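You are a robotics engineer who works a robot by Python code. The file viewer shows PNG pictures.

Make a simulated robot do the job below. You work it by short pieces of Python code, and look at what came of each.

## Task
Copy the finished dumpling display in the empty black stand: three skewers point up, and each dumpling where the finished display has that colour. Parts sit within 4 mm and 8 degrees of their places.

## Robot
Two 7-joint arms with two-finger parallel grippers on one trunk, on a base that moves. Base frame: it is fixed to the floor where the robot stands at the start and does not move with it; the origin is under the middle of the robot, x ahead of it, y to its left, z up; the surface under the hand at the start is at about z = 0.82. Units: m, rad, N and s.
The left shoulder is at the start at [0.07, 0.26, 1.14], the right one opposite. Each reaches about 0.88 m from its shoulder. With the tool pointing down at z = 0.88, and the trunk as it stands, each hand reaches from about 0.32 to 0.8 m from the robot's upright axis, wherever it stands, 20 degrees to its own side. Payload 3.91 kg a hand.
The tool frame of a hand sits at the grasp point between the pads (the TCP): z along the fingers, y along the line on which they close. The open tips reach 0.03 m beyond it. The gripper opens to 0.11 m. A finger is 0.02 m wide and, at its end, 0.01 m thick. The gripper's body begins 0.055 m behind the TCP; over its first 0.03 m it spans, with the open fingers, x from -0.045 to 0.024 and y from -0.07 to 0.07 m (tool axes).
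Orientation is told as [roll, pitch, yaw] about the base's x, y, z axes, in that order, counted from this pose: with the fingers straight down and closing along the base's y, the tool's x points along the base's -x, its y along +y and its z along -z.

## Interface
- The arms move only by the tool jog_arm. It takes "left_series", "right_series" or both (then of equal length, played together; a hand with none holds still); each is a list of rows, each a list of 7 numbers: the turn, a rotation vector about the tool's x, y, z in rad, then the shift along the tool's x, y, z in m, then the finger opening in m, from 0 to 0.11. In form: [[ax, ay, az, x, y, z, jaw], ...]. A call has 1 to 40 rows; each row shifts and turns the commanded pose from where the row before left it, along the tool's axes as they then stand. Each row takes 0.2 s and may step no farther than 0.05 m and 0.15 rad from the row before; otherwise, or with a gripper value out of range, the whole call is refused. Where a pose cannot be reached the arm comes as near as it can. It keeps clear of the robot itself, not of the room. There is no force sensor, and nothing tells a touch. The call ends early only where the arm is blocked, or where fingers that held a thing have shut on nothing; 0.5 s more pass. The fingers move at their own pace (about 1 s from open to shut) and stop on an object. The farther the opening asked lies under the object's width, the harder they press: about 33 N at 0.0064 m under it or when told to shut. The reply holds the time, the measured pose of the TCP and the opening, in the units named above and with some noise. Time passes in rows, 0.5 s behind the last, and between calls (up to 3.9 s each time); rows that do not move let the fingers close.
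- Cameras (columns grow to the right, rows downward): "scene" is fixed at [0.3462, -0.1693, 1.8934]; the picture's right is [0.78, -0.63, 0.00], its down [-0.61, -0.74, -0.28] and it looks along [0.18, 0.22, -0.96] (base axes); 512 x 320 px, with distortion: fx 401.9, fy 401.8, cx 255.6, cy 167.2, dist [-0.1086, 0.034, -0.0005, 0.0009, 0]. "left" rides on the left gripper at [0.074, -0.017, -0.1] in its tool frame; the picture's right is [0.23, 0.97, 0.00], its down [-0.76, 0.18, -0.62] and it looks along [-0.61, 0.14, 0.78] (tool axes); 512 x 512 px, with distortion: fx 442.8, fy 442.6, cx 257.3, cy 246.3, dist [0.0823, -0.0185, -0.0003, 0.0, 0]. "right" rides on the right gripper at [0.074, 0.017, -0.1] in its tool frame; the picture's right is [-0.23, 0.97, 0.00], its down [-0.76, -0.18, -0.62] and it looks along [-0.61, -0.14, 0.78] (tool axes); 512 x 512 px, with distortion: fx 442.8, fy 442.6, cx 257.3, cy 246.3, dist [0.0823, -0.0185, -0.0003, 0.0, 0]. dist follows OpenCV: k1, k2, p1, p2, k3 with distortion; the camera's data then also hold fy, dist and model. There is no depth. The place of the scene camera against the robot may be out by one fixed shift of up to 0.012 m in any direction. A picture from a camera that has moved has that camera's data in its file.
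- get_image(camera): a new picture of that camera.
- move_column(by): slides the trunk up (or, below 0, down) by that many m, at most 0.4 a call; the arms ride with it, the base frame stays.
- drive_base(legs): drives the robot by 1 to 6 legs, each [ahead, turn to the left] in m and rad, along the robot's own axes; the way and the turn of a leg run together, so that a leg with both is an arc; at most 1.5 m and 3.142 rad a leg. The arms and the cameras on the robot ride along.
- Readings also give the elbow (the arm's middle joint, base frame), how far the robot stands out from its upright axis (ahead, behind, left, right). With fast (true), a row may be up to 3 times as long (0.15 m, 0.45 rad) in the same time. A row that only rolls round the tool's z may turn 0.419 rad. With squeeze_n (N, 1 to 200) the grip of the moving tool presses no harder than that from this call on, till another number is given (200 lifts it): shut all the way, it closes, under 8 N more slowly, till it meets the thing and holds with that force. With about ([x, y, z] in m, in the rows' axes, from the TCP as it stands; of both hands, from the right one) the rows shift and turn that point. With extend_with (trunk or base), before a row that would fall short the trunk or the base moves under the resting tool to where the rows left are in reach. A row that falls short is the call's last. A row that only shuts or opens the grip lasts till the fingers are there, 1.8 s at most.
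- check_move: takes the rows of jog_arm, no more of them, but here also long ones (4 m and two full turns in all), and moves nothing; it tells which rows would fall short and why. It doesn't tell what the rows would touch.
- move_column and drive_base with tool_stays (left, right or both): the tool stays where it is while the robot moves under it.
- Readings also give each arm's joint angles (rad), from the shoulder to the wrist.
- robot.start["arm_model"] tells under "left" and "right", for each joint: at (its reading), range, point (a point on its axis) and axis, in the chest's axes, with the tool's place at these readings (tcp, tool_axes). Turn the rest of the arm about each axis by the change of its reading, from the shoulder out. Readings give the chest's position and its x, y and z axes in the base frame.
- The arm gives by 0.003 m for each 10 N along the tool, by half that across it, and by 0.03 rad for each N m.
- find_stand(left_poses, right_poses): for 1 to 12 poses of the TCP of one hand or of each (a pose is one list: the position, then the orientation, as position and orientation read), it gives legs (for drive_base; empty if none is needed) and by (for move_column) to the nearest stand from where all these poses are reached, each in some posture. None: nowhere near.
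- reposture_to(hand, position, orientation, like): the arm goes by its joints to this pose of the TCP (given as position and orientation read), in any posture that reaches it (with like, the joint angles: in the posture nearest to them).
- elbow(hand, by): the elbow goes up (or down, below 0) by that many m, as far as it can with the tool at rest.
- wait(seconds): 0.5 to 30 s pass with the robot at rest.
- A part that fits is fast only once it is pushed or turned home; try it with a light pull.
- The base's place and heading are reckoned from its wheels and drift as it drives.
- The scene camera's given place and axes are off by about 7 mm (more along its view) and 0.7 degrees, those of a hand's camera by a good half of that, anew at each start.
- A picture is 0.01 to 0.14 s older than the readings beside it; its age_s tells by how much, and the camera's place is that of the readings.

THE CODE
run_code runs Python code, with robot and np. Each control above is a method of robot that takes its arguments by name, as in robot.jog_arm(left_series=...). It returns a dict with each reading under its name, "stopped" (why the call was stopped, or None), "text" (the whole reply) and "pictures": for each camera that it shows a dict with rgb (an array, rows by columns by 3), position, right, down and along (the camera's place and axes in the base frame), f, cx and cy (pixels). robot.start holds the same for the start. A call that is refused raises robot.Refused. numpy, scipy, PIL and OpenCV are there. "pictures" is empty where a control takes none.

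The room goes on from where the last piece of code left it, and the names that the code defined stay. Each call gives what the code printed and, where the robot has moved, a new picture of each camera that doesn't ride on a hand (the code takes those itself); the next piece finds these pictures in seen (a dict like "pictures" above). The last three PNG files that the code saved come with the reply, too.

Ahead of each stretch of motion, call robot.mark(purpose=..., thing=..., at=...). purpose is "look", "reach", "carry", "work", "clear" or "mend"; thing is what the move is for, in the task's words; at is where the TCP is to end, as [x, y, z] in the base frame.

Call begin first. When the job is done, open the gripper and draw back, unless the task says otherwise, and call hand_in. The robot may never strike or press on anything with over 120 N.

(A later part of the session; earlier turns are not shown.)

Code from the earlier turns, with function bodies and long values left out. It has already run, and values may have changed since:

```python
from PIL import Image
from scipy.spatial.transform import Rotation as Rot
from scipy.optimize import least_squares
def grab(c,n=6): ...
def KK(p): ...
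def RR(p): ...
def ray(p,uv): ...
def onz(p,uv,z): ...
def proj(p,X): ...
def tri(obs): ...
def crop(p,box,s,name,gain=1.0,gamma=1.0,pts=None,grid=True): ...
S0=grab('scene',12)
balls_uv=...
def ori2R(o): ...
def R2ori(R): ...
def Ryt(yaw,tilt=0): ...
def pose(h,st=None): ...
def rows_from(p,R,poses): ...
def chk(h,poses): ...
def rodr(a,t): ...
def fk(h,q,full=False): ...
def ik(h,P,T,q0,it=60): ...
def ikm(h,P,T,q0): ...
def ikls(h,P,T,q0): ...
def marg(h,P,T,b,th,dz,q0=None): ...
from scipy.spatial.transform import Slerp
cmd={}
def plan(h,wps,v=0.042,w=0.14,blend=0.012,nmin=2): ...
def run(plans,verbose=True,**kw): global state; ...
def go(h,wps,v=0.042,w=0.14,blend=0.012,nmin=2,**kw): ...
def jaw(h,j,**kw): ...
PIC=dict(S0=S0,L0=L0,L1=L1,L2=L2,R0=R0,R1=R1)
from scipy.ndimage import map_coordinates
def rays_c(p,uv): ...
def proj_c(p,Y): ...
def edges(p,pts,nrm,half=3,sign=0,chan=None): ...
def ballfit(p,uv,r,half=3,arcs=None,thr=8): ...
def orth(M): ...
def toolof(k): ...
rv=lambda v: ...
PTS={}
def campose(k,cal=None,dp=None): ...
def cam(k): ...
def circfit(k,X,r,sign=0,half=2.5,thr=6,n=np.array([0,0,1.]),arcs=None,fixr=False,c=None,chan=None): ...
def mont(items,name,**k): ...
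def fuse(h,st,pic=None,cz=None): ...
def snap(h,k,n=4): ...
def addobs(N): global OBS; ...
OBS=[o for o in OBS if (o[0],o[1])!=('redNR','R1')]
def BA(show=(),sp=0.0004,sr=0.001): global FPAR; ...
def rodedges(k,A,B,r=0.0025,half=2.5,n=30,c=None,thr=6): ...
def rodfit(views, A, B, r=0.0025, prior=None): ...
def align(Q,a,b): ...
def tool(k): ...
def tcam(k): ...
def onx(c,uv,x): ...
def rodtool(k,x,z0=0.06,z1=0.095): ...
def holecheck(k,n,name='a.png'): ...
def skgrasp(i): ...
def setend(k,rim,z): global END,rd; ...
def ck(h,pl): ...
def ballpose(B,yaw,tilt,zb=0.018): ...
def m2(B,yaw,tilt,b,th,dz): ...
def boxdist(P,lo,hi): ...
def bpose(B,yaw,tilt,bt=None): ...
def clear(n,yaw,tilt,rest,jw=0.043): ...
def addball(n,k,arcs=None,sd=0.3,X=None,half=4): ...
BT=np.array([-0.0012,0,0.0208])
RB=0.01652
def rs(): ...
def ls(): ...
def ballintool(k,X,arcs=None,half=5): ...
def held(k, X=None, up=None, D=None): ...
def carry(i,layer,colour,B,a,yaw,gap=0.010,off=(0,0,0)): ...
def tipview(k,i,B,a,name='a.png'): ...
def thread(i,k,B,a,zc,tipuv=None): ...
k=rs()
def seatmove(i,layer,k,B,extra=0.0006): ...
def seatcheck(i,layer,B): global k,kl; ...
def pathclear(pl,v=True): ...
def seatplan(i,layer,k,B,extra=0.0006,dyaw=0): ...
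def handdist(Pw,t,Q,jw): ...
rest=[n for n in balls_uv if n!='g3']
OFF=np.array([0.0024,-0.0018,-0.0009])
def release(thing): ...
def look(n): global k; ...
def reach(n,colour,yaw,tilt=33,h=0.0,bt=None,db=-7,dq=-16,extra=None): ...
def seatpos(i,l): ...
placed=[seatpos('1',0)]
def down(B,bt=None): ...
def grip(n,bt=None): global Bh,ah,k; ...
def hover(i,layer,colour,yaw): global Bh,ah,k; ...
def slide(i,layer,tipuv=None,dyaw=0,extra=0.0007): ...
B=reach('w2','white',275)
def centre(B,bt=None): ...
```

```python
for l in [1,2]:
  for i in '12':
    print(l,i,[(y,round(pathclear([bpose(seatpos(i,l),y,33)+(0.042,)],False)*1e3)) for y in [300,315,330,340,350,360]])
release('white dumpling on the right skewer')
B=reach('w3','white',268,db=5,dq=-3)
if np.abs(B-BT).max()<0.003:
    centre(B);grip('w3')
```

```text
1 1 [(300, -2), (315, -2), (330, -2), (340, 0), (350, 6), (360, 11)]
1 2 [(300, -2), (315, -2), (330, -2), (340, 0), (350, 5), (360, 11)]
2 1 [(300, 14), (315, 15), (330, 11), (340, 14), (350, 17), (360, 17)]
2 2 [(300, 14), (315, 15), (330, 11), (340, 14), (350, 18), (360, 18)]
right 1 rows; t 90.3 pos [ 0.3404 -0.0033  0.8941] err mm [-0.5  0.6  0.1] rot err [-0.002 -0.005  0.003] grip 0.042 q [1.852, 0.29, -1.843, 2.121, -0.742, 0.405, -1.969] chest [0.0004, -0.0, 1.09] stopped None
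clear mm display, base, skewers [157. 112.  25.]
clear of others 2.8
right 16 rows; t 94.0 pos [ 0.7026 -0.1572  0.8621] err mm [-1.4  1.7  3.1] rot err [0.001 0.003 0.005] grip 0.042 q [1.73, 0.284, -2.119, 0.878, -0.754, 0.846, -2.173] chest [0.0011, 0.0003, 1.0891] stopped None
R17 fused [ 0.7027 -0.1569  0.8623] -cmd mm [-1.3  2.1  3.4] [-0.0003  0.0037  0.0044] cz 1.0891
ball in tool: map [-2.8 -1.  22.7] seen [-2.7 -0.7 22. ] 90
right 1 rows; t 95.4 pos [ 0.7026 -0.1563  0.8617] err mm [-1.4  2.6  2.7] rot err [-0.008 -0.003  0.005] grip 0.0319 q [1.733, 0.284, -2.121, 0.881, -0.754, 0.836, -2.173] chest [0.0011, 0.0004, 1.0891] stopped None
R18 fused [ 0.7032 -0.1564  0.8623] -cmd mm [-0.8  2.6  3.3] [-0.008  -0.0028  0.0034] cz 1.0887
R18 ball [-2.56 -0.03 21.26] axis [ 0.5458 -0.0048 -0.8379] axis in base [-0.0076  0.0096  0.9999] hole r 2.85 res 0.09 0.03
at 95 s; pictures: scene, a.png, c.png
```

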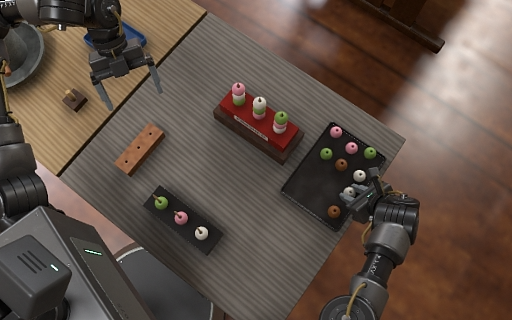

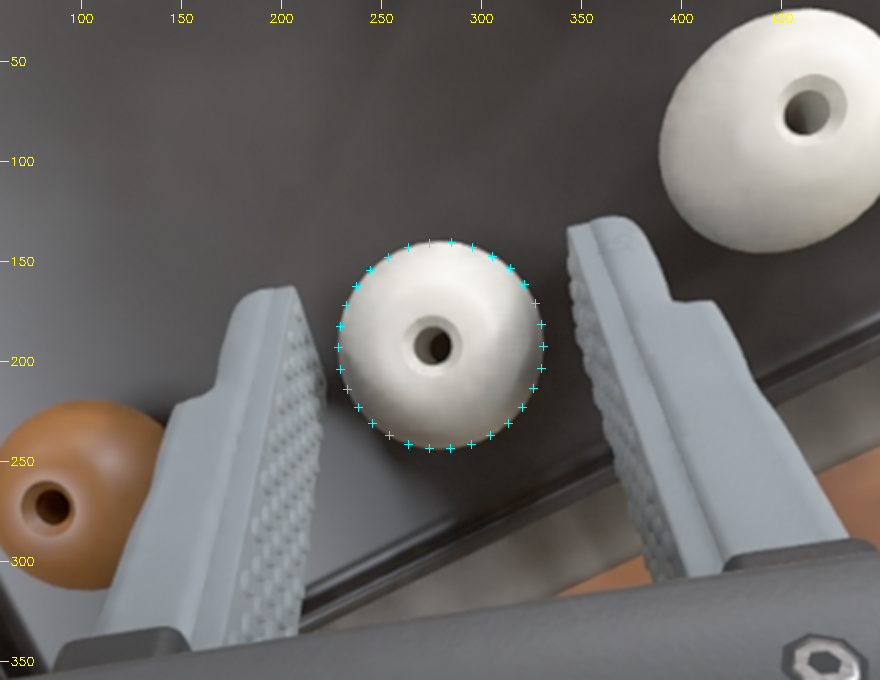

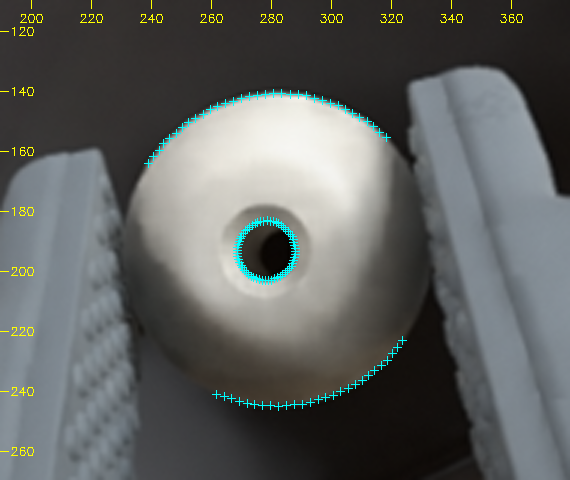

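```python
def tips():
    # tips from the parked left camera and the scene camera, both tied to fixed stand features
    kl=ls();S=grab('scene',6);PIC['Sn']=S
    def shift(a,b,uv,r):
        u,v=np.round(uv).astype(int);A=a['rgb'][v-r:v+r+1,u-r:u+r+1].mean(2);yy,xx=np.mgrid[v-r:v+r+1,u-r:u+r+1];G=b['rgb'].mean(2)[v-20:v+21,u-20:u+21]
        def F(x):
            W=map_coordinates(G,[yy-v+20+x[1],xx-u+20+x[0]],order=3,mode='nearest');return ((W-W.mean())/W.std()-(A-A.mean())/A.std()).ravel()
        x0=min(([i,j] for i in range(-4,5) for j in range(-4,5)),key=lambda x:(F(x)**2).sum())
        s=least_squares(F,np.array(x0,float)+0.01,diff_step=None,x_scale=1);return s.x,np.mean(s.fun**2)
    g=np.mean([shift(PIC['L23'],PIC[kl],uv,7)[0] for uv in [(212,27),(132,78),(284,196)]],0)
    out={}
    for i in '123':
        ul=np.array([o[2] for o in OBS if o[:2]==('s'+i,'L23')][0]);dl,q=shift(PIC['L23'],PIC[kl],ul-[0,3],6)
        X=PTS['s'+i];c=cam('L23');D=np.linalg.norm(X-c['position']);dX=(ray(c,ul+dl-g)-ray(c,ul))*D
        print('tip',i,'moved (side view) mm',(dX*1e3).round(1),'fit',round(q,2));out[i]=dX
    return out
tips()
hover('1',1,'white',358)
```

```text
tip 1 moved (side view) mm [ 0.2 -0.1  0.1] fit 0.01
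tip 2 moved (side view) mm [ 0.  -0.1  0.3] fit 0.0
tip 3 moved (side view) mm [ 1.8 -0.2 -0.3] fit 0.01
clear mm display, base, skewers [100. 113.  17.]
right 18 rows; t 99.4 pos [0.3042 0.1288 1.0105] err mm [-4.3 -0.1  0.4] rot err [-0.001  0.002  0.003] grip 0.0318 q [2.19, -0.251, -1.826, 1.571, -0.74, 1.122, -2.484] chest [0.001, 0.0008, 1.0896] stopped None
R19 fused [0.3049 0.1298 1.0107] -cmd mm [-3.6  0.9  0.6] [-0.0013  0.0003  0.0028] cz 1.0891
R19 ball [-2.63 -0.04 21.27] axis [ 0.5478 -0.0027 -0.8366] axis in base [-0.0007  0.0133  0.9999] hole r 2.89 res 0.1 0.03
pred tip [290.1 197. ] wanted [286.3 194.8] offset base mm [ 1.1  1.2 -0. ] gap 8.6
at 99 s; pictures: scene, a.png
```

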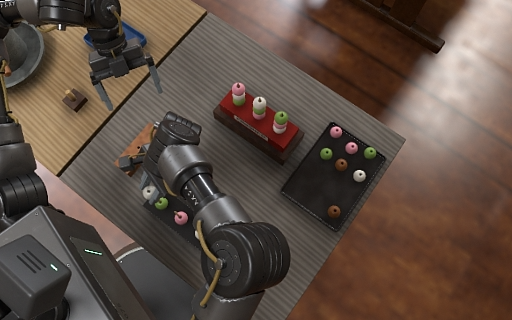

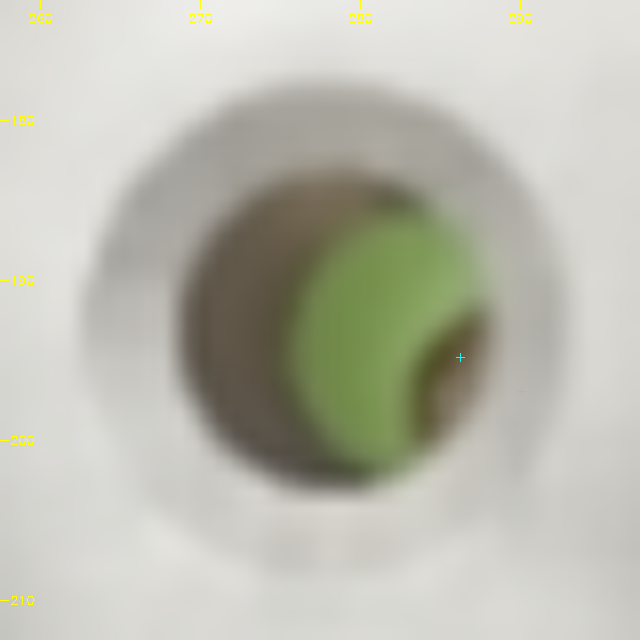

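```python
e=slide('1',1,(287.6,197.4))
print([(y,round(clear('g2',y,33,rest,0.042)*1e3)) for y in [250,260,270]])
```

```text
to tip mm [ 1.   0.2 -8.6] tip-map [-0.1 -0.9  0. ]
clear mm display, base, skewers [149. 223.  12.]
right 9 rows; t 101.4 pos [0.3076 0.1304 0.9259] err mm [-1.9  1.8  2.7] rot err [-0.     0.002  0.002] grip 0.0319 q [2.047, -0.295, -1.934, 1.6, -0.698, 0.958, -2.513] chest [0.001, 0.0005, 1.0896] stopped None
R20 fused [0.3073 0.1303 0.9256] -cmd mm [-2.1  1.7  2.4] [-0.0011  0.0004  0.0019] cz 1.0898
slip mm [ 0.1  0.  -0.1] from seat mm [1.5 0.6 1.2]
[(250, 10), (260, 13), (270, 17)]
at 102 s; pictures: scene, a.png, b.png
```

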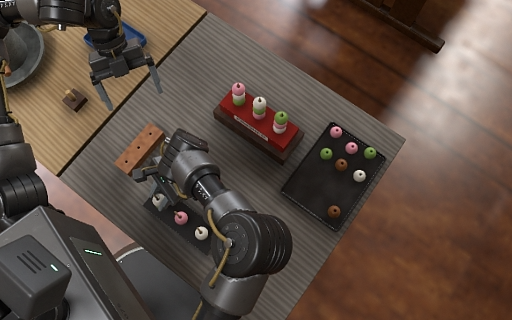

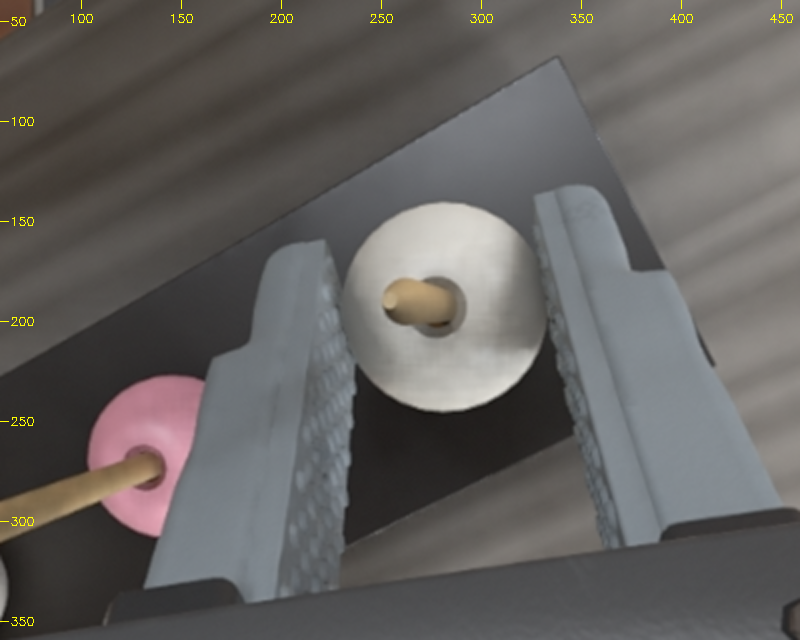

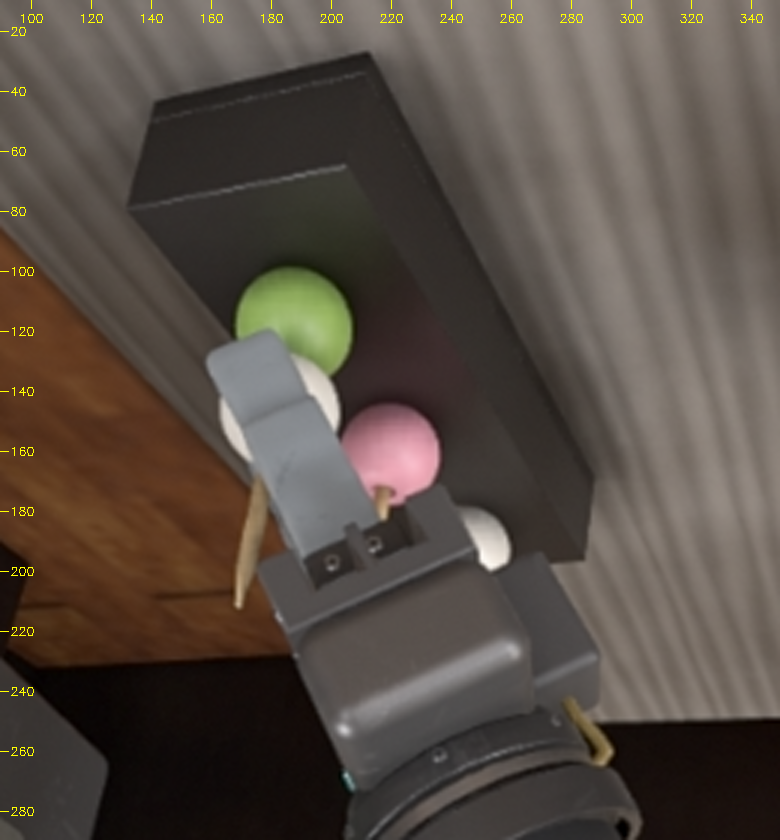

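```python
release('white dumpling on the left skewer')
B=reach('g2','green',260,db=-4,dq=-10)
S_home={i:PTS['s'+i].copy() for i in '123'}
dT=tips()
if np.abs(B-BT).max()<0.003:
    centre(B);grip('g2');crop(PIC[k],(0,0,512,400),2,'b.png',gamma=0.6);kg2=k;hover('2',1,'green',358)
```

```text
right 1 rows; t 102.1 pos [0.3077 0.1295 0.9238] err mm [-1.8  0.9  0.6] rot err [-0.001  0.002  0.002] grip 0.0417 q [2.044, -0.297, -1.936, 1.599, -0.698, 0.958, -2.515] chest [0.0014, 0.0007, 1.0895] stopped None
clear mm display, base, skewers [26. 13. 17.]
clear of others 3.8
right 19 rows; t 106.4 pos [ 0.7266 -0.0331  0.8608] err mm [-1.1  3.8  1.8] rot err [0.002 0.001 0.002] grip 0.0417 q [1.682, 0.035, -2.093, 0.7, -0.695, 0.763, -1.906] chest [0.0012, 0.0004, 1.0896] stopped None
R21 fused [ 0.7259 -0.0344  0.8606] -cmd mm [-1.8  2.5  1.6] [0.0021 0.0014 0.0026] cz 1.0894
ball in tool: map [-2.3 -0.4 21. ] seen [-2.4  0.3 20.8] 89
tip 1 moved (side view) mm [ 1.2 -0.4 -0.2] fit 0.01
tip 2 moved (side view) mm [ 0.1 -0.1  0.3] fit 0.0
tip 3 moved (side view) mm [ 1.9 -0.2 -0.4] fit 0.01
right 1 rows; t 107.6 pos [ 0.7267 -0.0332  0.861 ] err mm [-1.   3.7  2. ] rot err [0.002 0.001 0.002] grip 0.0316 q [1.682, 0.035, -2.093, 0.7, -0.695, 0.764, -1.906] chest [0.0013, 0.0006, 1.0896] stopped None
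R22 fused [ 0.7259 -0.0345  0.8608] -cmd mm [-1.8  2.4  1.8] [0.002  0.0019 0.0027] cz 1.0895
R22 ball [-2.63  0.01 20.77] axis [ 0.5471 -0.0089 -0.837 ] axis in base [-0.0064  0.0025  1.    ] hole r 2.85 res 0.1 0.03
clear mm display, base, skewers [60. 56. 16.]
right 18 rows; t 111.7 pos [0.3206 0.0672 1.0109] err mm [-4.4  1.2  1.3] rot err [0.002 0.001 0.003] grip 0.0316 q [2.213, -0.098, -1.887, 1.731, -0.705, 1.094, -2.517] chest [0.0003, 0.001, 1.0904] stopped None
R23 fused [0.3211 0.0675 1.0111] -cmd mm [-3.9  1.6  1.4] [ 0.0033 -0.0012  0.0017] cz 1.0902
R23 ball [-2.69 -0.03 20.7 ] axis [ 0.5503 -0.0085 -0.8349] axis in base [-0.0065  0.0048  1.    ] hole r 2.87 res 0.1 0.01
pred tip [288.6 198.9] wanted [286.9 195.9] offset base mm [1.2 0.4 0. ] gap 9.6
at 112 s; pictures: scene, c.png, b.png, a.png
```

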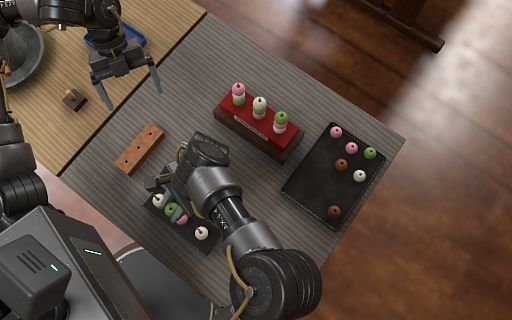

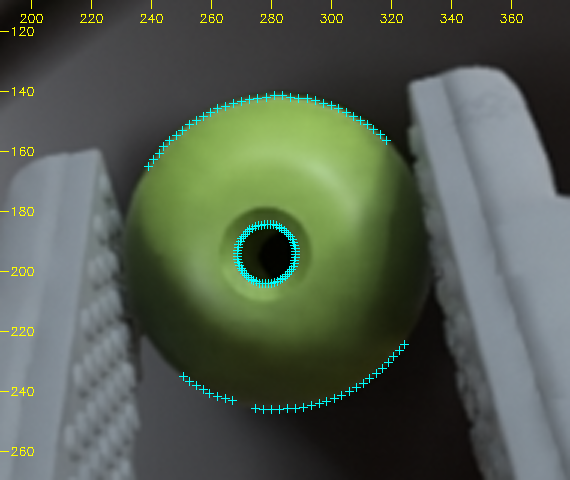

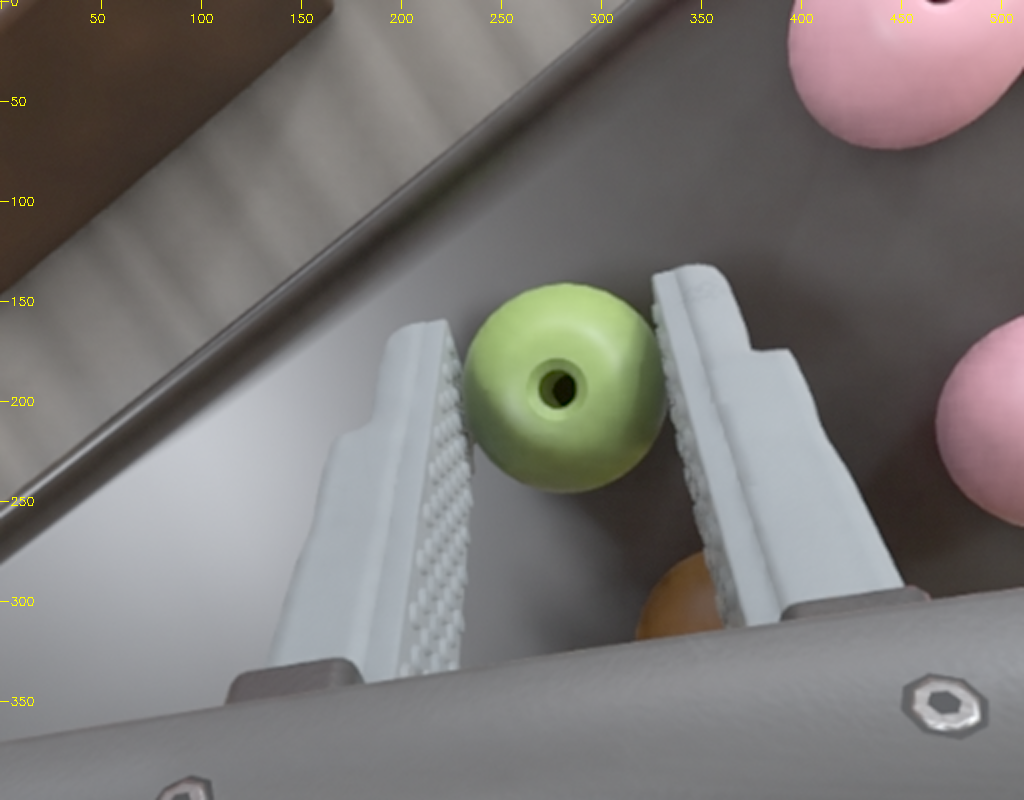

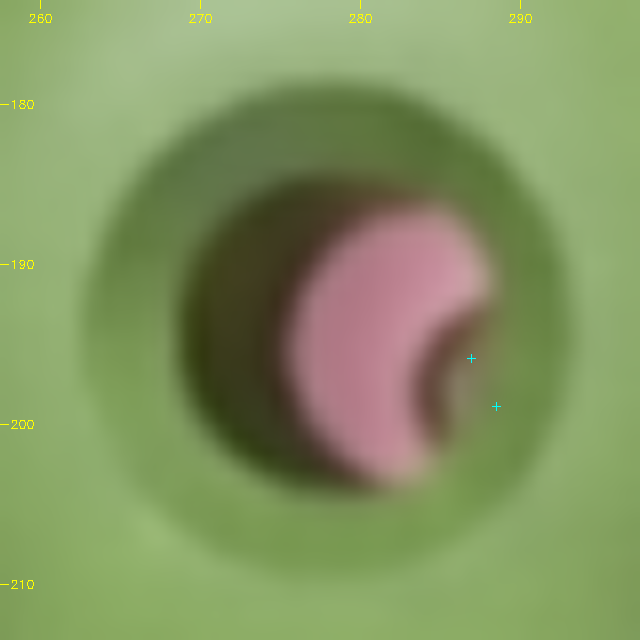

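```python
e=slide('2',1,(287.7,197.9),extra=0.0004)
ang=np.radians(15.35);ex=np.array([np.cos(ang),np.sin(ang),0]);ey=np.array([-np.sin(ang),np.cos(ang),0])
for z in [0.826,0.830,0.834,0.838]:
    print(z,'left rim outer',[round(onz(cam(a),uv,z)@ey,4) for a,uv in [(kg2,(0,251)),(kg2,(313,0)),('R3',(145,160.5)),('R3',(500,42)),('R2',(300,162.5)),('R1',(405,160)),('S0',(300,161.5))]])
print({n:(round(PTS[n]@ex,4),round(PTS[n]@ey,4)) for n in rest})
print('far rim',[round(onz(cam(a),uv,0.833)@ex,4) for a,uv in [('S0',(360,139.5)),('R1',(392,244))]],'right rim',[round(onz(cam(a),uv,0.833)@ey,4) for a,uv in [('S0',(362,196)),('R2',(350,296))]])
crop(PIC['L23'],(430,160,512,260),10,'c.png',gamma=0.6)
```

```text
to tip mm [ 0.8  0.1 -9.6] tip-map [-0.4 -0.2  0. ]
clear mm display, base, skewers [149. 207.  10.]
right 9 rows; t 113.8 pos [0.3227 0.0667 0.9242] err mm [-3.5  1.1  2.1] rot err [0.005 0.001 0.003] grip 0.0316 q [2.068, -0.147, -1.99, 1.758, -0.674, 0.918, -2.555] chest [0.0002, 0.0011, 1.0905] stopped None
R24 fused [0.3234 0.0669 0.9242] -cmd mm [-2.8  1.4  2. ] [0.0041 0.0002 0.0016] cz 1.0903
slip mm [ 0.1 -0.  -0.2] from seat mm [ 0.8 -0.   0.3]
0.826 left rim outer [np.float64(-0.1703), np.float64(-0.1706), np.float64(-0.1714), np.float64(-0.1707), np.float64(-0.173), np.float64(-0.1714), np.float64(-0.1713)]
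0.83 left rim outer [np.float64(-0.1717), np.float64(-0.172), np.float64(-0.1721), np.float64(-0.1714), np.float64(-0.1734), np.float64(-0.1717), np.float64(-0.1716)]
0.834 left rim outer [np.float64(-0.173), np.float64(-0.1734), np.float64(-0.1729), np.float64(-0.1722), np.float64(-0.1737), np.float64(-0.172), np.float64(-0.1719)]
0.838 left rim outer [np.float64(-0.1744), np.float64(-0.1747), np.float64(-0.1737), np.float64(-0.173), np.float64(-0.174), np.float64(-0.1722), np.float64(-0.1723)]
{'p1': (np.float64(0.7643), np.float64(-0.2034)), 'p2': (np.float64(0.7508), np.float64(-0.2638)), 'g1': (np.float64(0.7692), np.float64(-0.313)), 'b1': (np.float64(0.6926), np.float64(-0.2669)), 'w1': (np.float64(0.6962), np.float64(-0.3238)), 'b2': (np.float64(0.5729), np.float64(-0.3216))}
far rim [np.float64(0.7904), np.float64(0.7914)] right rim [np.float64(-0.3618), np.float64(-0.3617)]
at 114 s; pictures: scene, a.png, b.png, c.png
```

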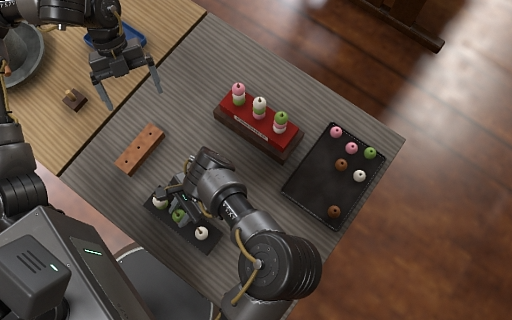

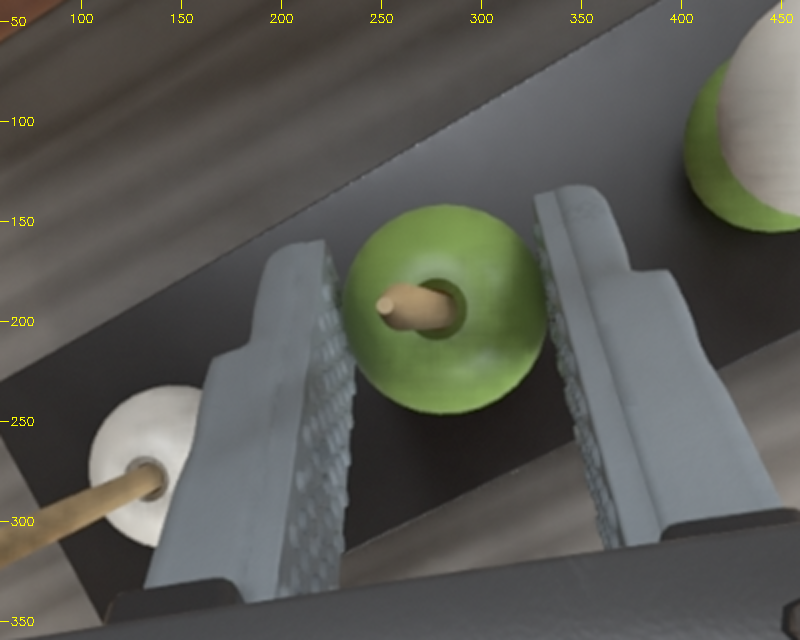

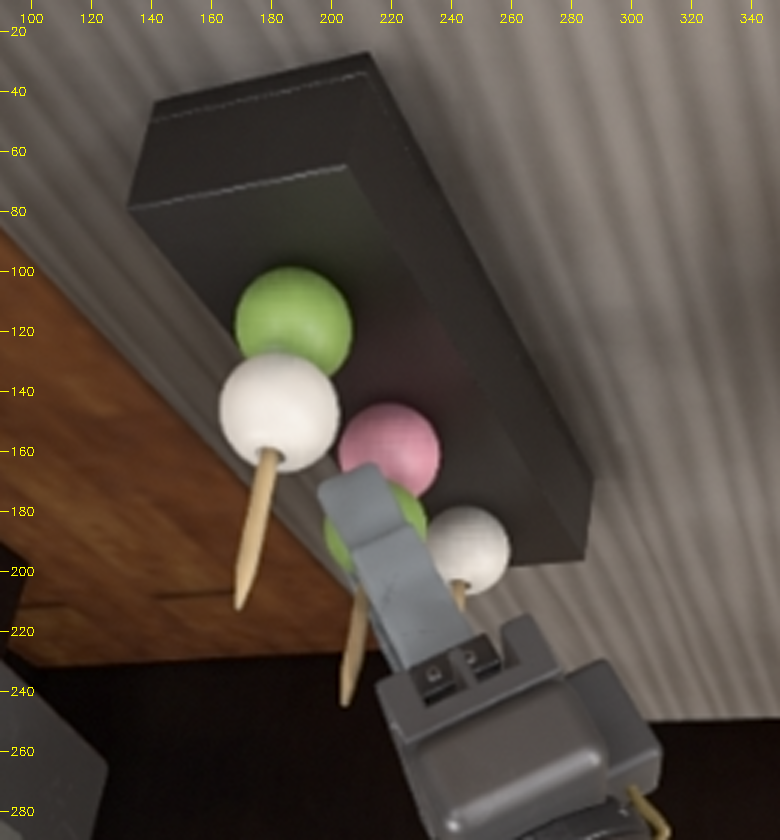

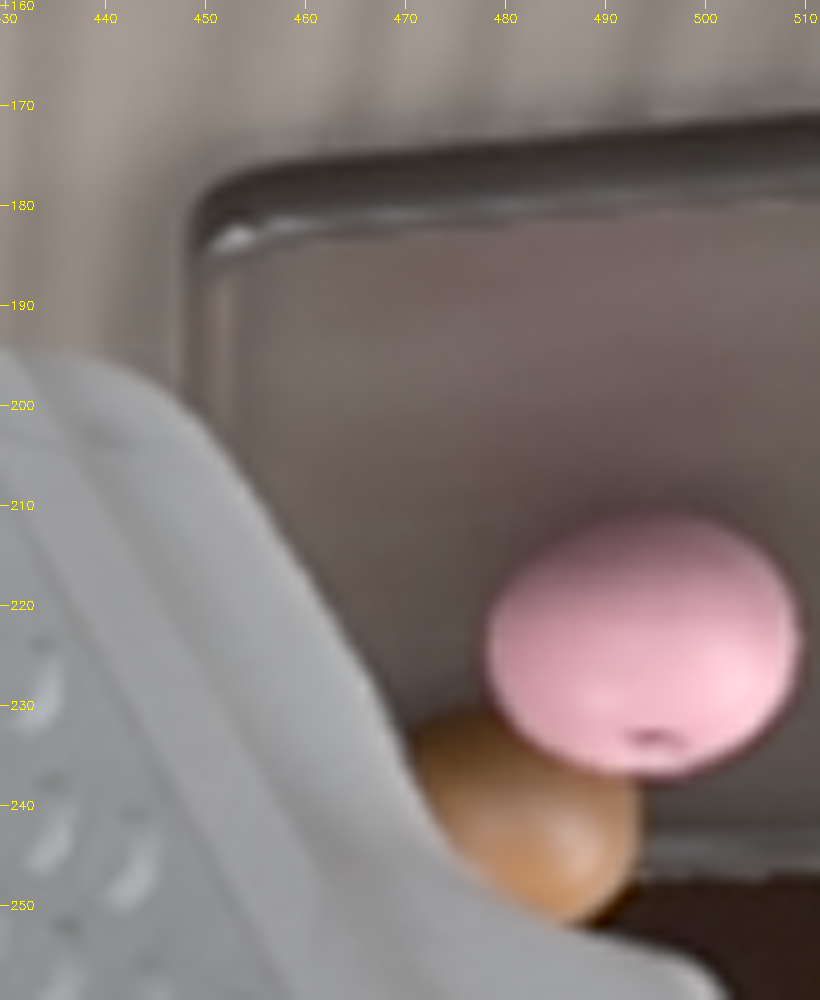

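```python
c=cam('L23');d=ray(c,(480,181.3));print('rim top',c['position']+d*(-0.175-c['position']@ey)/(d@ey))
bt1=np.array([-0.0035,0,0.0213])
for y in [215,225,230]:
    G,QG=bpose(PTS['p1'],y,35,bt1);print(y,pathclear([(G,QG,0.042),(G+[0,0,0.07],QG,0.042)]),m2(PTS['p1'],y,35,0,0,-0.05)[:2])
r2=[n for n in rest if n not in ['p1','w1']]
for n in ['p2','g1']: print(n,[(y,round(clear(n,y,35,r2,0.042)*1e3)) for y in range(165,250,5)])
release('green dumpling on the middle skewer')
try:
    B=reach('p1','pink',227,tilt=35,h=0.034,bt=bt1,db=-4,dq=-10)
except AssertionError as ex_: print('not moved',ex_)
```

```text
rim top [ 0.5915 -0.0191  0.8318]
clear mm display, base, skewers [ 65.  30. 285.]
215 0.02993044499850952 (np.float64(0.2971229779935744), np.int64(2))
clear mm display, base, skewers [ 75.  40. 299.]
225 0.039566377299672446 (np.float64(0.2879503689293314), np.int64(2))
clear mm display, base, skewers [ 77.  42. 309.]
230 0.04242887043837489 (np.float64(0.2730152965482922), np.int64(2))
p2 [(165, 10), (170, 8), (175, 5), (180, 3), (185, 2), (190, 1), (195, 1), (200, 2), (205, 3), (210, 4), (215, 4), (220, 3), (225, 1), (230, -1), (235, -2), (240, -2), (245, -1)]
g1 [(165, 7), (170, 5), (175, 3), (180, 1), (185, -1), (190, -2), (195, -2), (200, -1), (205, 1), (210, 2), (215, 4), (220, 4), (225, 3), (230, 2), (235, 1), (240, 1), (245, 2)]
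right 1 rows; t 114.3 pos [0.3254 0.0666 0.9223] err mm [-0.8  1.   0.2] rot err [0.005 0.001 0.003] grip 0.0415 q [2.065, -0.147, -1.993, 1.756, -0.674, 0.916, -2.559] chest [0.0005, 0.001, 1.0903] stopped None
clear mm display, base, skewers [24.  9. 17.]
clear of others 4.0
right 21 rows; t 119.2 pos [ 0.7847 -0.0015  0.8964] err mm [-2.2  1.   2.1] rot err [-0.002 -0.002  0.003] grip 0.0415 q [1.682, -0.124, -2.035, 0.482, -0.747, 0.501, -1.449] chest [0.0003, 0.001, 1.0904] stopped None
R25 fused [ 0.7843 -0.0008  0.8964] -cmd mm [-2.6  1.7  2.1] [-0.0012 -0.0025  0.0032] cz 1.0899
ball in tool: map [-23.6  -0.   50.2] seen [-23.4  -0.1  50.7] 90
at 119 s; pictures: scene, a.png
```

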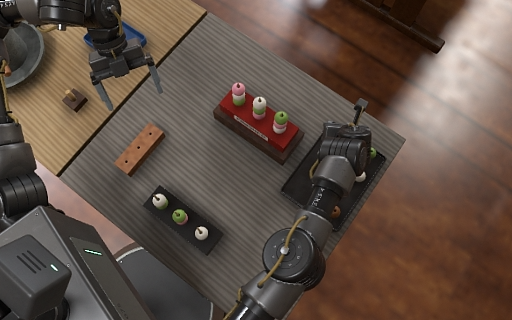

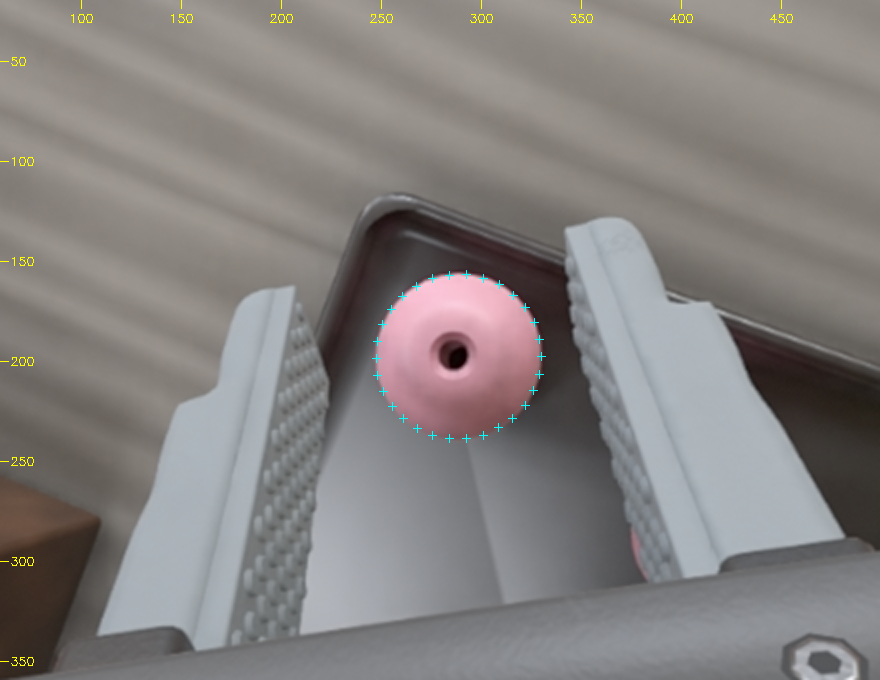

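```python
def scenediff():
    S=grab('scene',6);out={}
    for n,uv in [('dg',(280.8,117.3)),('dp',(238.1,88.4))]+[(n,balls_uv[n]) for n in ['b1','b2']]:
        try: out[n]=(ballfit(S,uv,6.6,2)['uv']-ballfit(S0,uv,6.6,2)['uv']).round(2)
        except Exception: out[n]=None
    print('moved px',out)
scenediff()
def updtips():
    dT=tips()
    for i in '123':
        if np.linalg.norm(dT[i])<0.005: PTS['s'+i]=S_home[i]+dT[i]*[1,1,0]
updtips()
def carry(i,layer,colour,B,a,yaw,gap=0.010,off=(0,0,0)):
    Q=Ryt(yaw,33);Q=align(Q,Q@a,(PTS['s'+i]-PTS['h'+i])*[0.5,0.5,1])
    seat=PTS['h'+i]+[0,0,0.0145+0.029*layer]
    hov=PTS['s'+i]+[0,0,0.0145+gap]-Q@B+off;p,Q0,j=cmd['right']
    u=(p-hov)*[1,1,0];L=np.linalg.norm(u);u/=L
    sl=Slerp([0,1],Rot.from_matrix([Q0,Q]));mid=hov+u*L*0.62+[0,0,0.005];mid[1]=min(mid[1],-0.035)
    pl=plan('right',[(p+[-0.004,0,0.06],Q0,j,0.03),(mid,sl(0.4).as_matrix(),j),(hov+u*0.025+[0,0,0.018],Q,j),(hov,Q,j,0.016)],blend=0.015)
    assert pathclear(pl)>0.012;tx=ck('right',pl);assert 'every row' in tx,tx
    robot.mark(purpose='carry',thing='%s dumpling onto the %s skewer'%(colour,{'1':'left','2':'middle','3':'right'}[i]),at=[float(x) for x in seat-Q@B])
    run({'right':pl})
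down(B,bt1);grip('p1',bt1);hover('3',1,'pink',305)
```

```text
moved px {'dg': array([ 0.02, -0.02]), 'dp': array([-0.  ,  0.02]), 'b1': array([-0.08,  0.26]), 'b2': array([0.22, 0.09])}
tip 1 moved (side view) mm [ 1.2 -0.4 -0.2] fit 0.01
tip 2 moved (side view) mm [ 0.3 -0.2  0.3] fit 0.0
tip 3 moved (side view) mm [ 1.8 -0.2 -0.4] fit 0.01
right 4 rows; t 120.5 pos [0.7865 0.0004 0.8613] err mm [-0.8  2.4  2.5] rot err [-0.002 -0.002  0.003] grip 0.0418 q [1.618, -0.145, -2.068, 0.433, -0.695, 0.503, -1.45] chest [0.0003, 0.0009, 1.0904] stopped None
right 1 rows; t 121.9 pos [ 0.7858 -0.0008  0.8606] err mm [-1.5  1.2  1.8] rot err [-0.001  0.002  0.007] grip 0.0308 q [1.616, -0.147, -2.07, 0.429, -0.695, 0.506, -1.45] chest [0.0004, 0.0009, 1.0904] stopped None
R26 fused [ 0.7855 -0.0001  0.8603] -cmd mm [-1.8  1.9  1.5] [-0.0018  0.0003  0.0056] cz 1.0901
R26 ball [-3.45  0.03 20.35] axis [ 0.5729 -0.0077 -0.8196] axis in base [-0.0059  0.0064  1.    ] hole r 2.84 res 0.18 0.03
clear mm display, base, skewers [61. 44. 18.]
right 17 rows; t 125.8 pos [ 0.3389 -0.0034  1.0106] err mm [-2.2  0.6  1. ] rot err [0.005 0.001 0.   ] grip 0.0308 q [1.972, 0.396, -1.59, 2.157, -0.805, 0.557, -1.656] chest [0.0004, 0.0009, 1.0899] stopped None
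R27 fused [ 0.3389 -0.0031  1.0109] -cmd mm [-2.2  0.9  1.2] [ 0.0042  0.0011 -0.0007] cz 1.0901
R27 ball [-3.54  0.01 20.39] axis [ 0.5729 -0.0016 -0.8197] axis in base [0.0179 0.0019 0.9998] hole r 2.91 res 0.1 0.0
pred tip [289. 198.] wanted [287.3 200. ] offset base mm [ 0.2  0.9 -0. ] gap 9.3
at 126 s; pictures: scene, c.png, a.png
```

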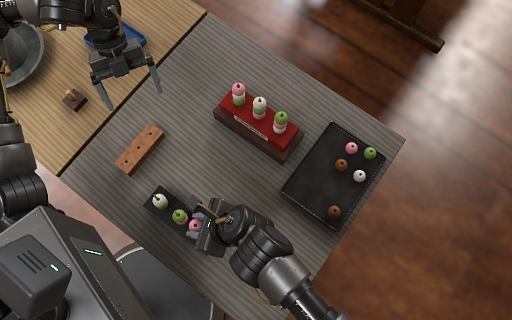

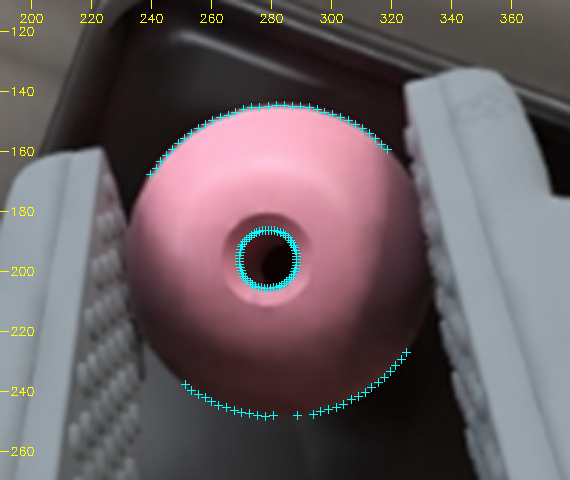

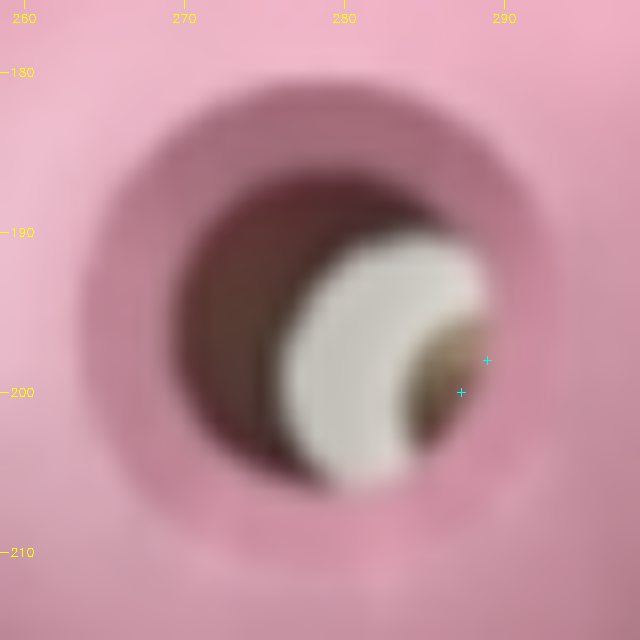

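```python
e=slide('3',1,(288,199.8),extra=0.0005)
def topclear(i,y,extra=[]):
    t,Q=bpose(seatpos(i,2),y,33);return round(min((handdist(np.array(placed+extra),t,Q,0.042)-RB).min(),pathclear([(t,Q,0.042)],False))*1e3)
print('h2',[(y,topclear('2',y)) for y in range(290,361,10)])
print('h1',[(y,topclear('1',y,[seatpos('2',2)])) for y in range(290,361,10)])
print('h3',[(y,topclear('3',y,[seatpos('2',2)])) for y in range(290,361,10)])
print([(y,round(clear('w1',y,33,rest,0.042)*1e3)) for y in range(230,260,5)])
```

```text
to tip mm [ 0.   0.2 -9.3] tip-map [-0.1 -0.7  0. ]
clear mm display, base, skewers [221. 196.  13.]
right 9 rows; t 127.8 pos [ 0.3363 -0.0026  0.9244] err mm [-3.1  1.4  2.2] rot err [ 0.007 -0.002  0.001] grip 0.0308 q [1.819, 0.368, -1.709, 2.19, -0.787, 0.353, -1.768] chest [0.0002, 0.001, 1.0909] stopped None
R28 fused [ 0.3368 -0.0024  0.9239] -cmd mm [-2.6  1.5  1.7] [ 0.0052 -0.0007  0.0011] cz 1.0906
slip mm [ 0.   0.  -0.1] from seat mm [0.7 0.4 0. ]
h2 [(290, 11), (300, 11), (310, 11), (320, 11), (330, 11), (340, 11), (350, 11), (360, 11)]
h1 [(290, 11), (300, 11), (310, 11), (320, 11), (330, 11), (340, 11), (350, 10), (360, 11)]
h3 [(290, 11), (300, 11), (310, 11), (320, 11), (330, 11), (340, 11), (350, 11), (360, 11)]
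[(230, 6), (235, 8), (240, 9), (245, 12), (250, 14), (255, 17)]
at 128 s; pictures: scene, a.png, b.png
```

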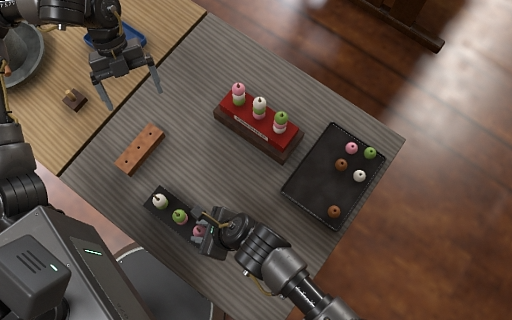

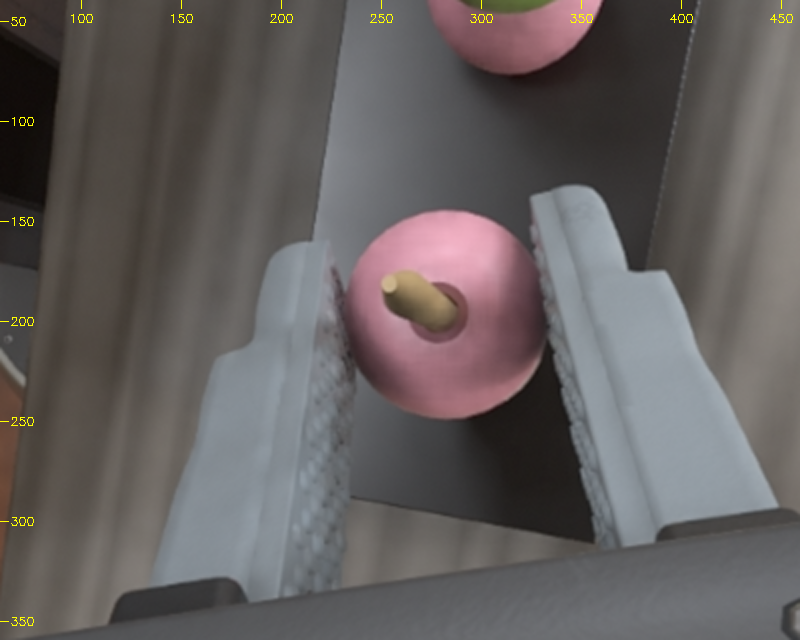

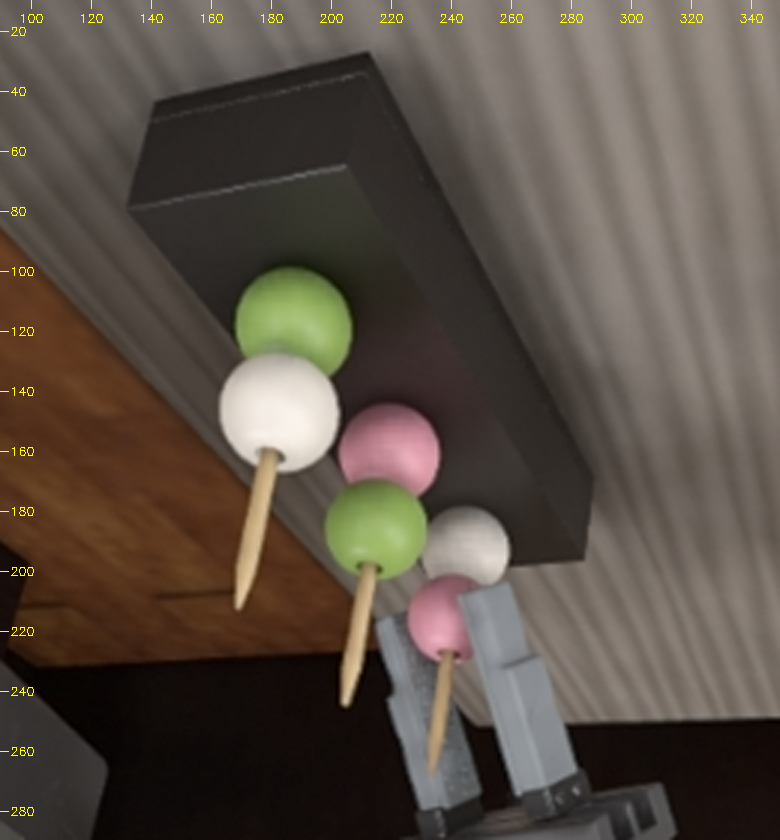

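```python
def reach(n,colour,yaw,tilt=33,h=0.0,bt=None,db=0,dq=0,back=0.05,rise=0.035,jw=0.042):
    p,Q,j=cmd['right'];b=-Q[:,2]*[1,1,0];b/=np.linalg.norm(b);b=rv([0,0,np.radians(db)])@b
    G,QG=bpose(PTS[n],yaw,tilt,bt);at=[float(x) for x in G];G=G+OFF
    p1=p+b*back+[0,0,rise];Qa=rv([0,0,np.radians(dq)])@Q;p2=G+[-0.015,0,0.08]
    mid=p1+(p2-p1)*0.58;mid[1]=min(mid[1],-0.04)
    W=[(p1,Qa,0.042,0.03),(mid,Slerp([0,1],Rot.from_matrix([Qa,QG]))(0.65).as_matrix(),jw),(p2,QG,jw),(G+[0,0,0.034],QG,jw,0.03)]
    if h<0.03: W.append((G+[0,0,h],QG,jw,0.018))
    pl=plan('right',W,blend=0.012);assert pathclear(pl)>0.008
    others=np.array([PTS[m] for m in rest if m!=n]+placed);c=min((handdist(others,t-OFF,Q,j)-RB).min() for t,Q,j in pl);print('clear of others',round(c*1e3,1));assert c>0.002
    tx=ck('right',pl);assert 'every row' in tx,tx
    robot.mark(purpose='reach',thing=colour+' dumpling on the tray',at=at)
    run({'right':pl});return look(n)
release('pink dumpling on the right skewer')
B=reach('w1','white',247,db=3)
updtips()
if np.abs(B-BT).max()<0.003:
    centre(B);grip('w1');hover('2',2,'white',310)
```

```text
right 1 rows; t 128.4 pos [ 0.3366 -0.0033  0.9228] err mm [-2.8  0.7  0.6] rot err [0.006 0.    0.002] grip 0.042 q [1.817, 0.368, -1.709, 2.192, -0.787, 0.349, -1.77] chest [0.0004, 0.0009, 1.0907] stopped None
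clear mm display, base, skewers [152. 112.  18.]
clear of others 2.9
right 17 rows; t 132.2 pos [ 0.7536 -0.1372  0.8596] err mm [-1.8  2.1  0.6] rot err [-0.005 -0.001  0.002] grip 0.042 q [1.669, 0.209, -1.995, 0.73, -0.787, 0.641, -1.92] chest [0.0004, 0.0009, 1.0906] stopped None
R29 fused [ 0.7534 -0.1372  0.8605] -cmd mm [-2.   2.1  1.6] [-0.0044 -0.0013  0.0024] cz 1.0894
ball in tool: map [-1.8 -0.3 21.1] seen [-1.5  0.1 21.5] 90
tip 1 moved (side view) mm [ 1.2 -0.4 -0.1] fit 0.01
tip 2 moved (side view) mm [ 0.3 -0.2  0.2] fit 0.0
tip 3 moved (side view) mm [ 0.3  0.1 -0.5] fit 0.01
right 1 rows; t 133.5 pos [ 0.7525 -0.1369  0.8588] err mm [-2.9  2.4 -0.2] rot err [-0.003 -0.002  0.001] grip 0.0311 q [1.667, 0.211, -1.993, 0.733, -0.789, 0.635, -1.918] chest [0.0003, 0.0008, 1.0906] stopped None
R30 fused [ 0.7522 -0.1374  0.8598] -cmd mm [-3.3  1.9  0.8] [-0.0042 -0.0014  0.0009] cz 1.0901
R30 ball [-0.62  0.01 21.37] axis [ 0.5432 -0.0027 -0.8396] axis in base [-0.0046  0.0037  1.    ] hole r 2.84 res 0.09 0.0
clear mm display, base, skewers [115. 117.  18.]
right 17 rows; t 137.4 pos [0.3202 0.0577 1.009 ] err mm [-3.2  0.3 -0.1] rot err [ 0.003 -0.001  0.003] grip 0.0311 q [1.967, 0.194, -1.539, 2.066, -0.848, 0.529, -1.656] chest [0.0002, 0.0009, 1.09] stopped None
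R31 fused [0.3202 0.0582 1.0096] -cmd mm [-3.1  0.8  0.5] [ 0.003  -0.0017  0.0016] cz 1.0892
R31 ball [-0.64 -0.   21.39] axis [ 0.5434  0.0012 -0.8395] axis in base [0.0021 0.0026 1.    ] hole r 2.9 res 0.1 0.03
pred tip [288.2 188.5] wanted [285.  189.9] offset base mm [ 0.8  1.  -0. ] gap 8.6
at 137 s; pictures: scene, c.png, a.png
```

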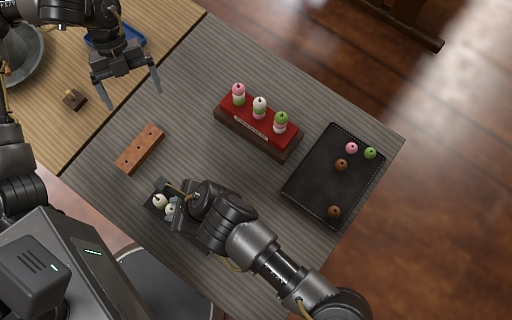

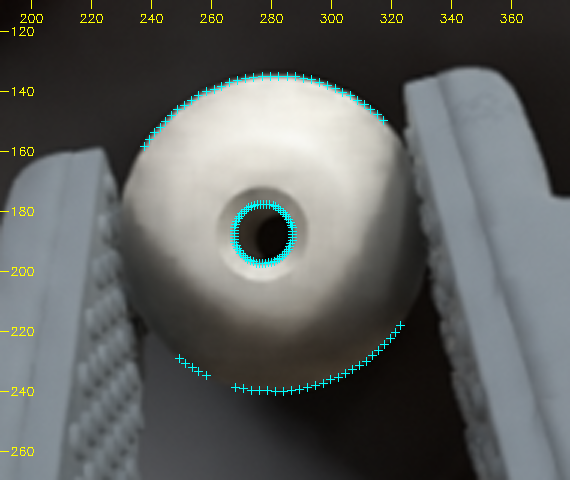

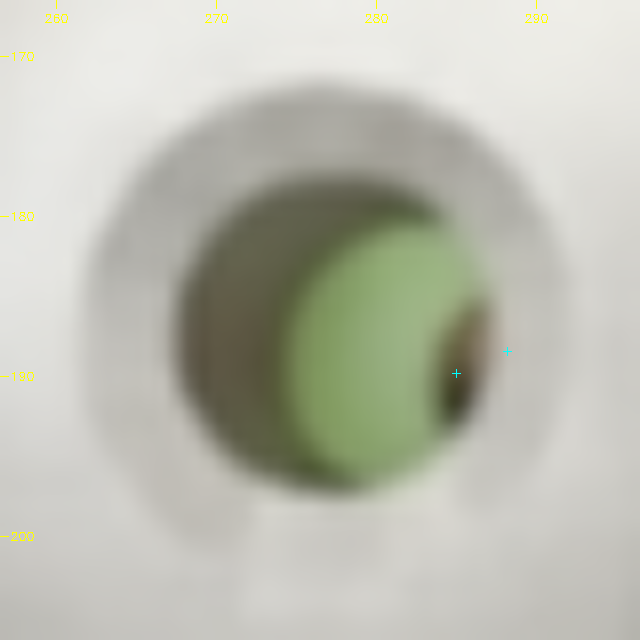

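```python
e=slide('2',2,(287.9,189.8),extra=0.0005)
Image.open('b.png').save('c.png')
if np.abs(e).max()<0.0025:
    release('white dumpling on the middle skewer')
    B=reach('p2','pink',212,tilt=35,h=0.034,back=0.025,rise=0.055,db=5)
    kl=ls();crop(PIC[kl],(120,20,300,290),3,'b.png',gamma=0.8)
```

```text
to tip mm [ 0.9  0.5 -8.6] tip-map [ 0.1 -0.5  0. ]
clear mm display, base, skewers [199. 208.  13.]
right 8 rows; t 139.3 pos [0.321  0.0593 0.9542] err mm [-3.2  1.6  2.8] rot err [ 0.005 -0.001  0.004] grip 0.0311 q [1.878, 0.171, -1.634, 2.089, -0.82, 0.401, -1.716] chest [0.0002, 0.001, 1.0907] stopped None
R32 fused [0.3212 0.0593 0.9536] -cmd mm [-2.9  1.6  2.2] [ 0.0037 -0.0012  0.0027] cz 1.0908
slip mm [-0.  0.  0.] from seat mm [0.4 0.8 1.1]
right 1 rows; t 140.1 pos [0.3214 0.058  0.9536] err mm [-2.8  0.3  2.2] rot err [0.004 0.    0.003] grip 0.0418 q [1.876, 0.173, -1.635, 2.087, -0.82, 0.403, -1.719] chest [0.0002, 0.001, 1.0906] stopped None
clear mm display, base, skewers [87. 63. 16.]
clear of others 3.1
right 18 rows; t 144.2 pos [ 0.7858 -0.0624  0.895 ] err mm [-1.2  0.8  2.4] rot err [-0.001 -0.003  0.001] grip 0.0418 q [1.695, 0.073, -1.862, 0.785, -0.846, 0.148, -1.283] chest [0.0002, 0.001, 1.09] stopped None
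R33 fused [ 0.7851 -0.0627  0.8954] -cmd mm [-1.8  0.5  2.8] [-0.0006 -0.0017  0.0004] cz 1.0895
ball in tool: map [-21.7  -1.4  50.3] seen [-21.4  -0.9  49.7] 90
at 144 s; pictures: scene, c.png, a.png, b.png
```

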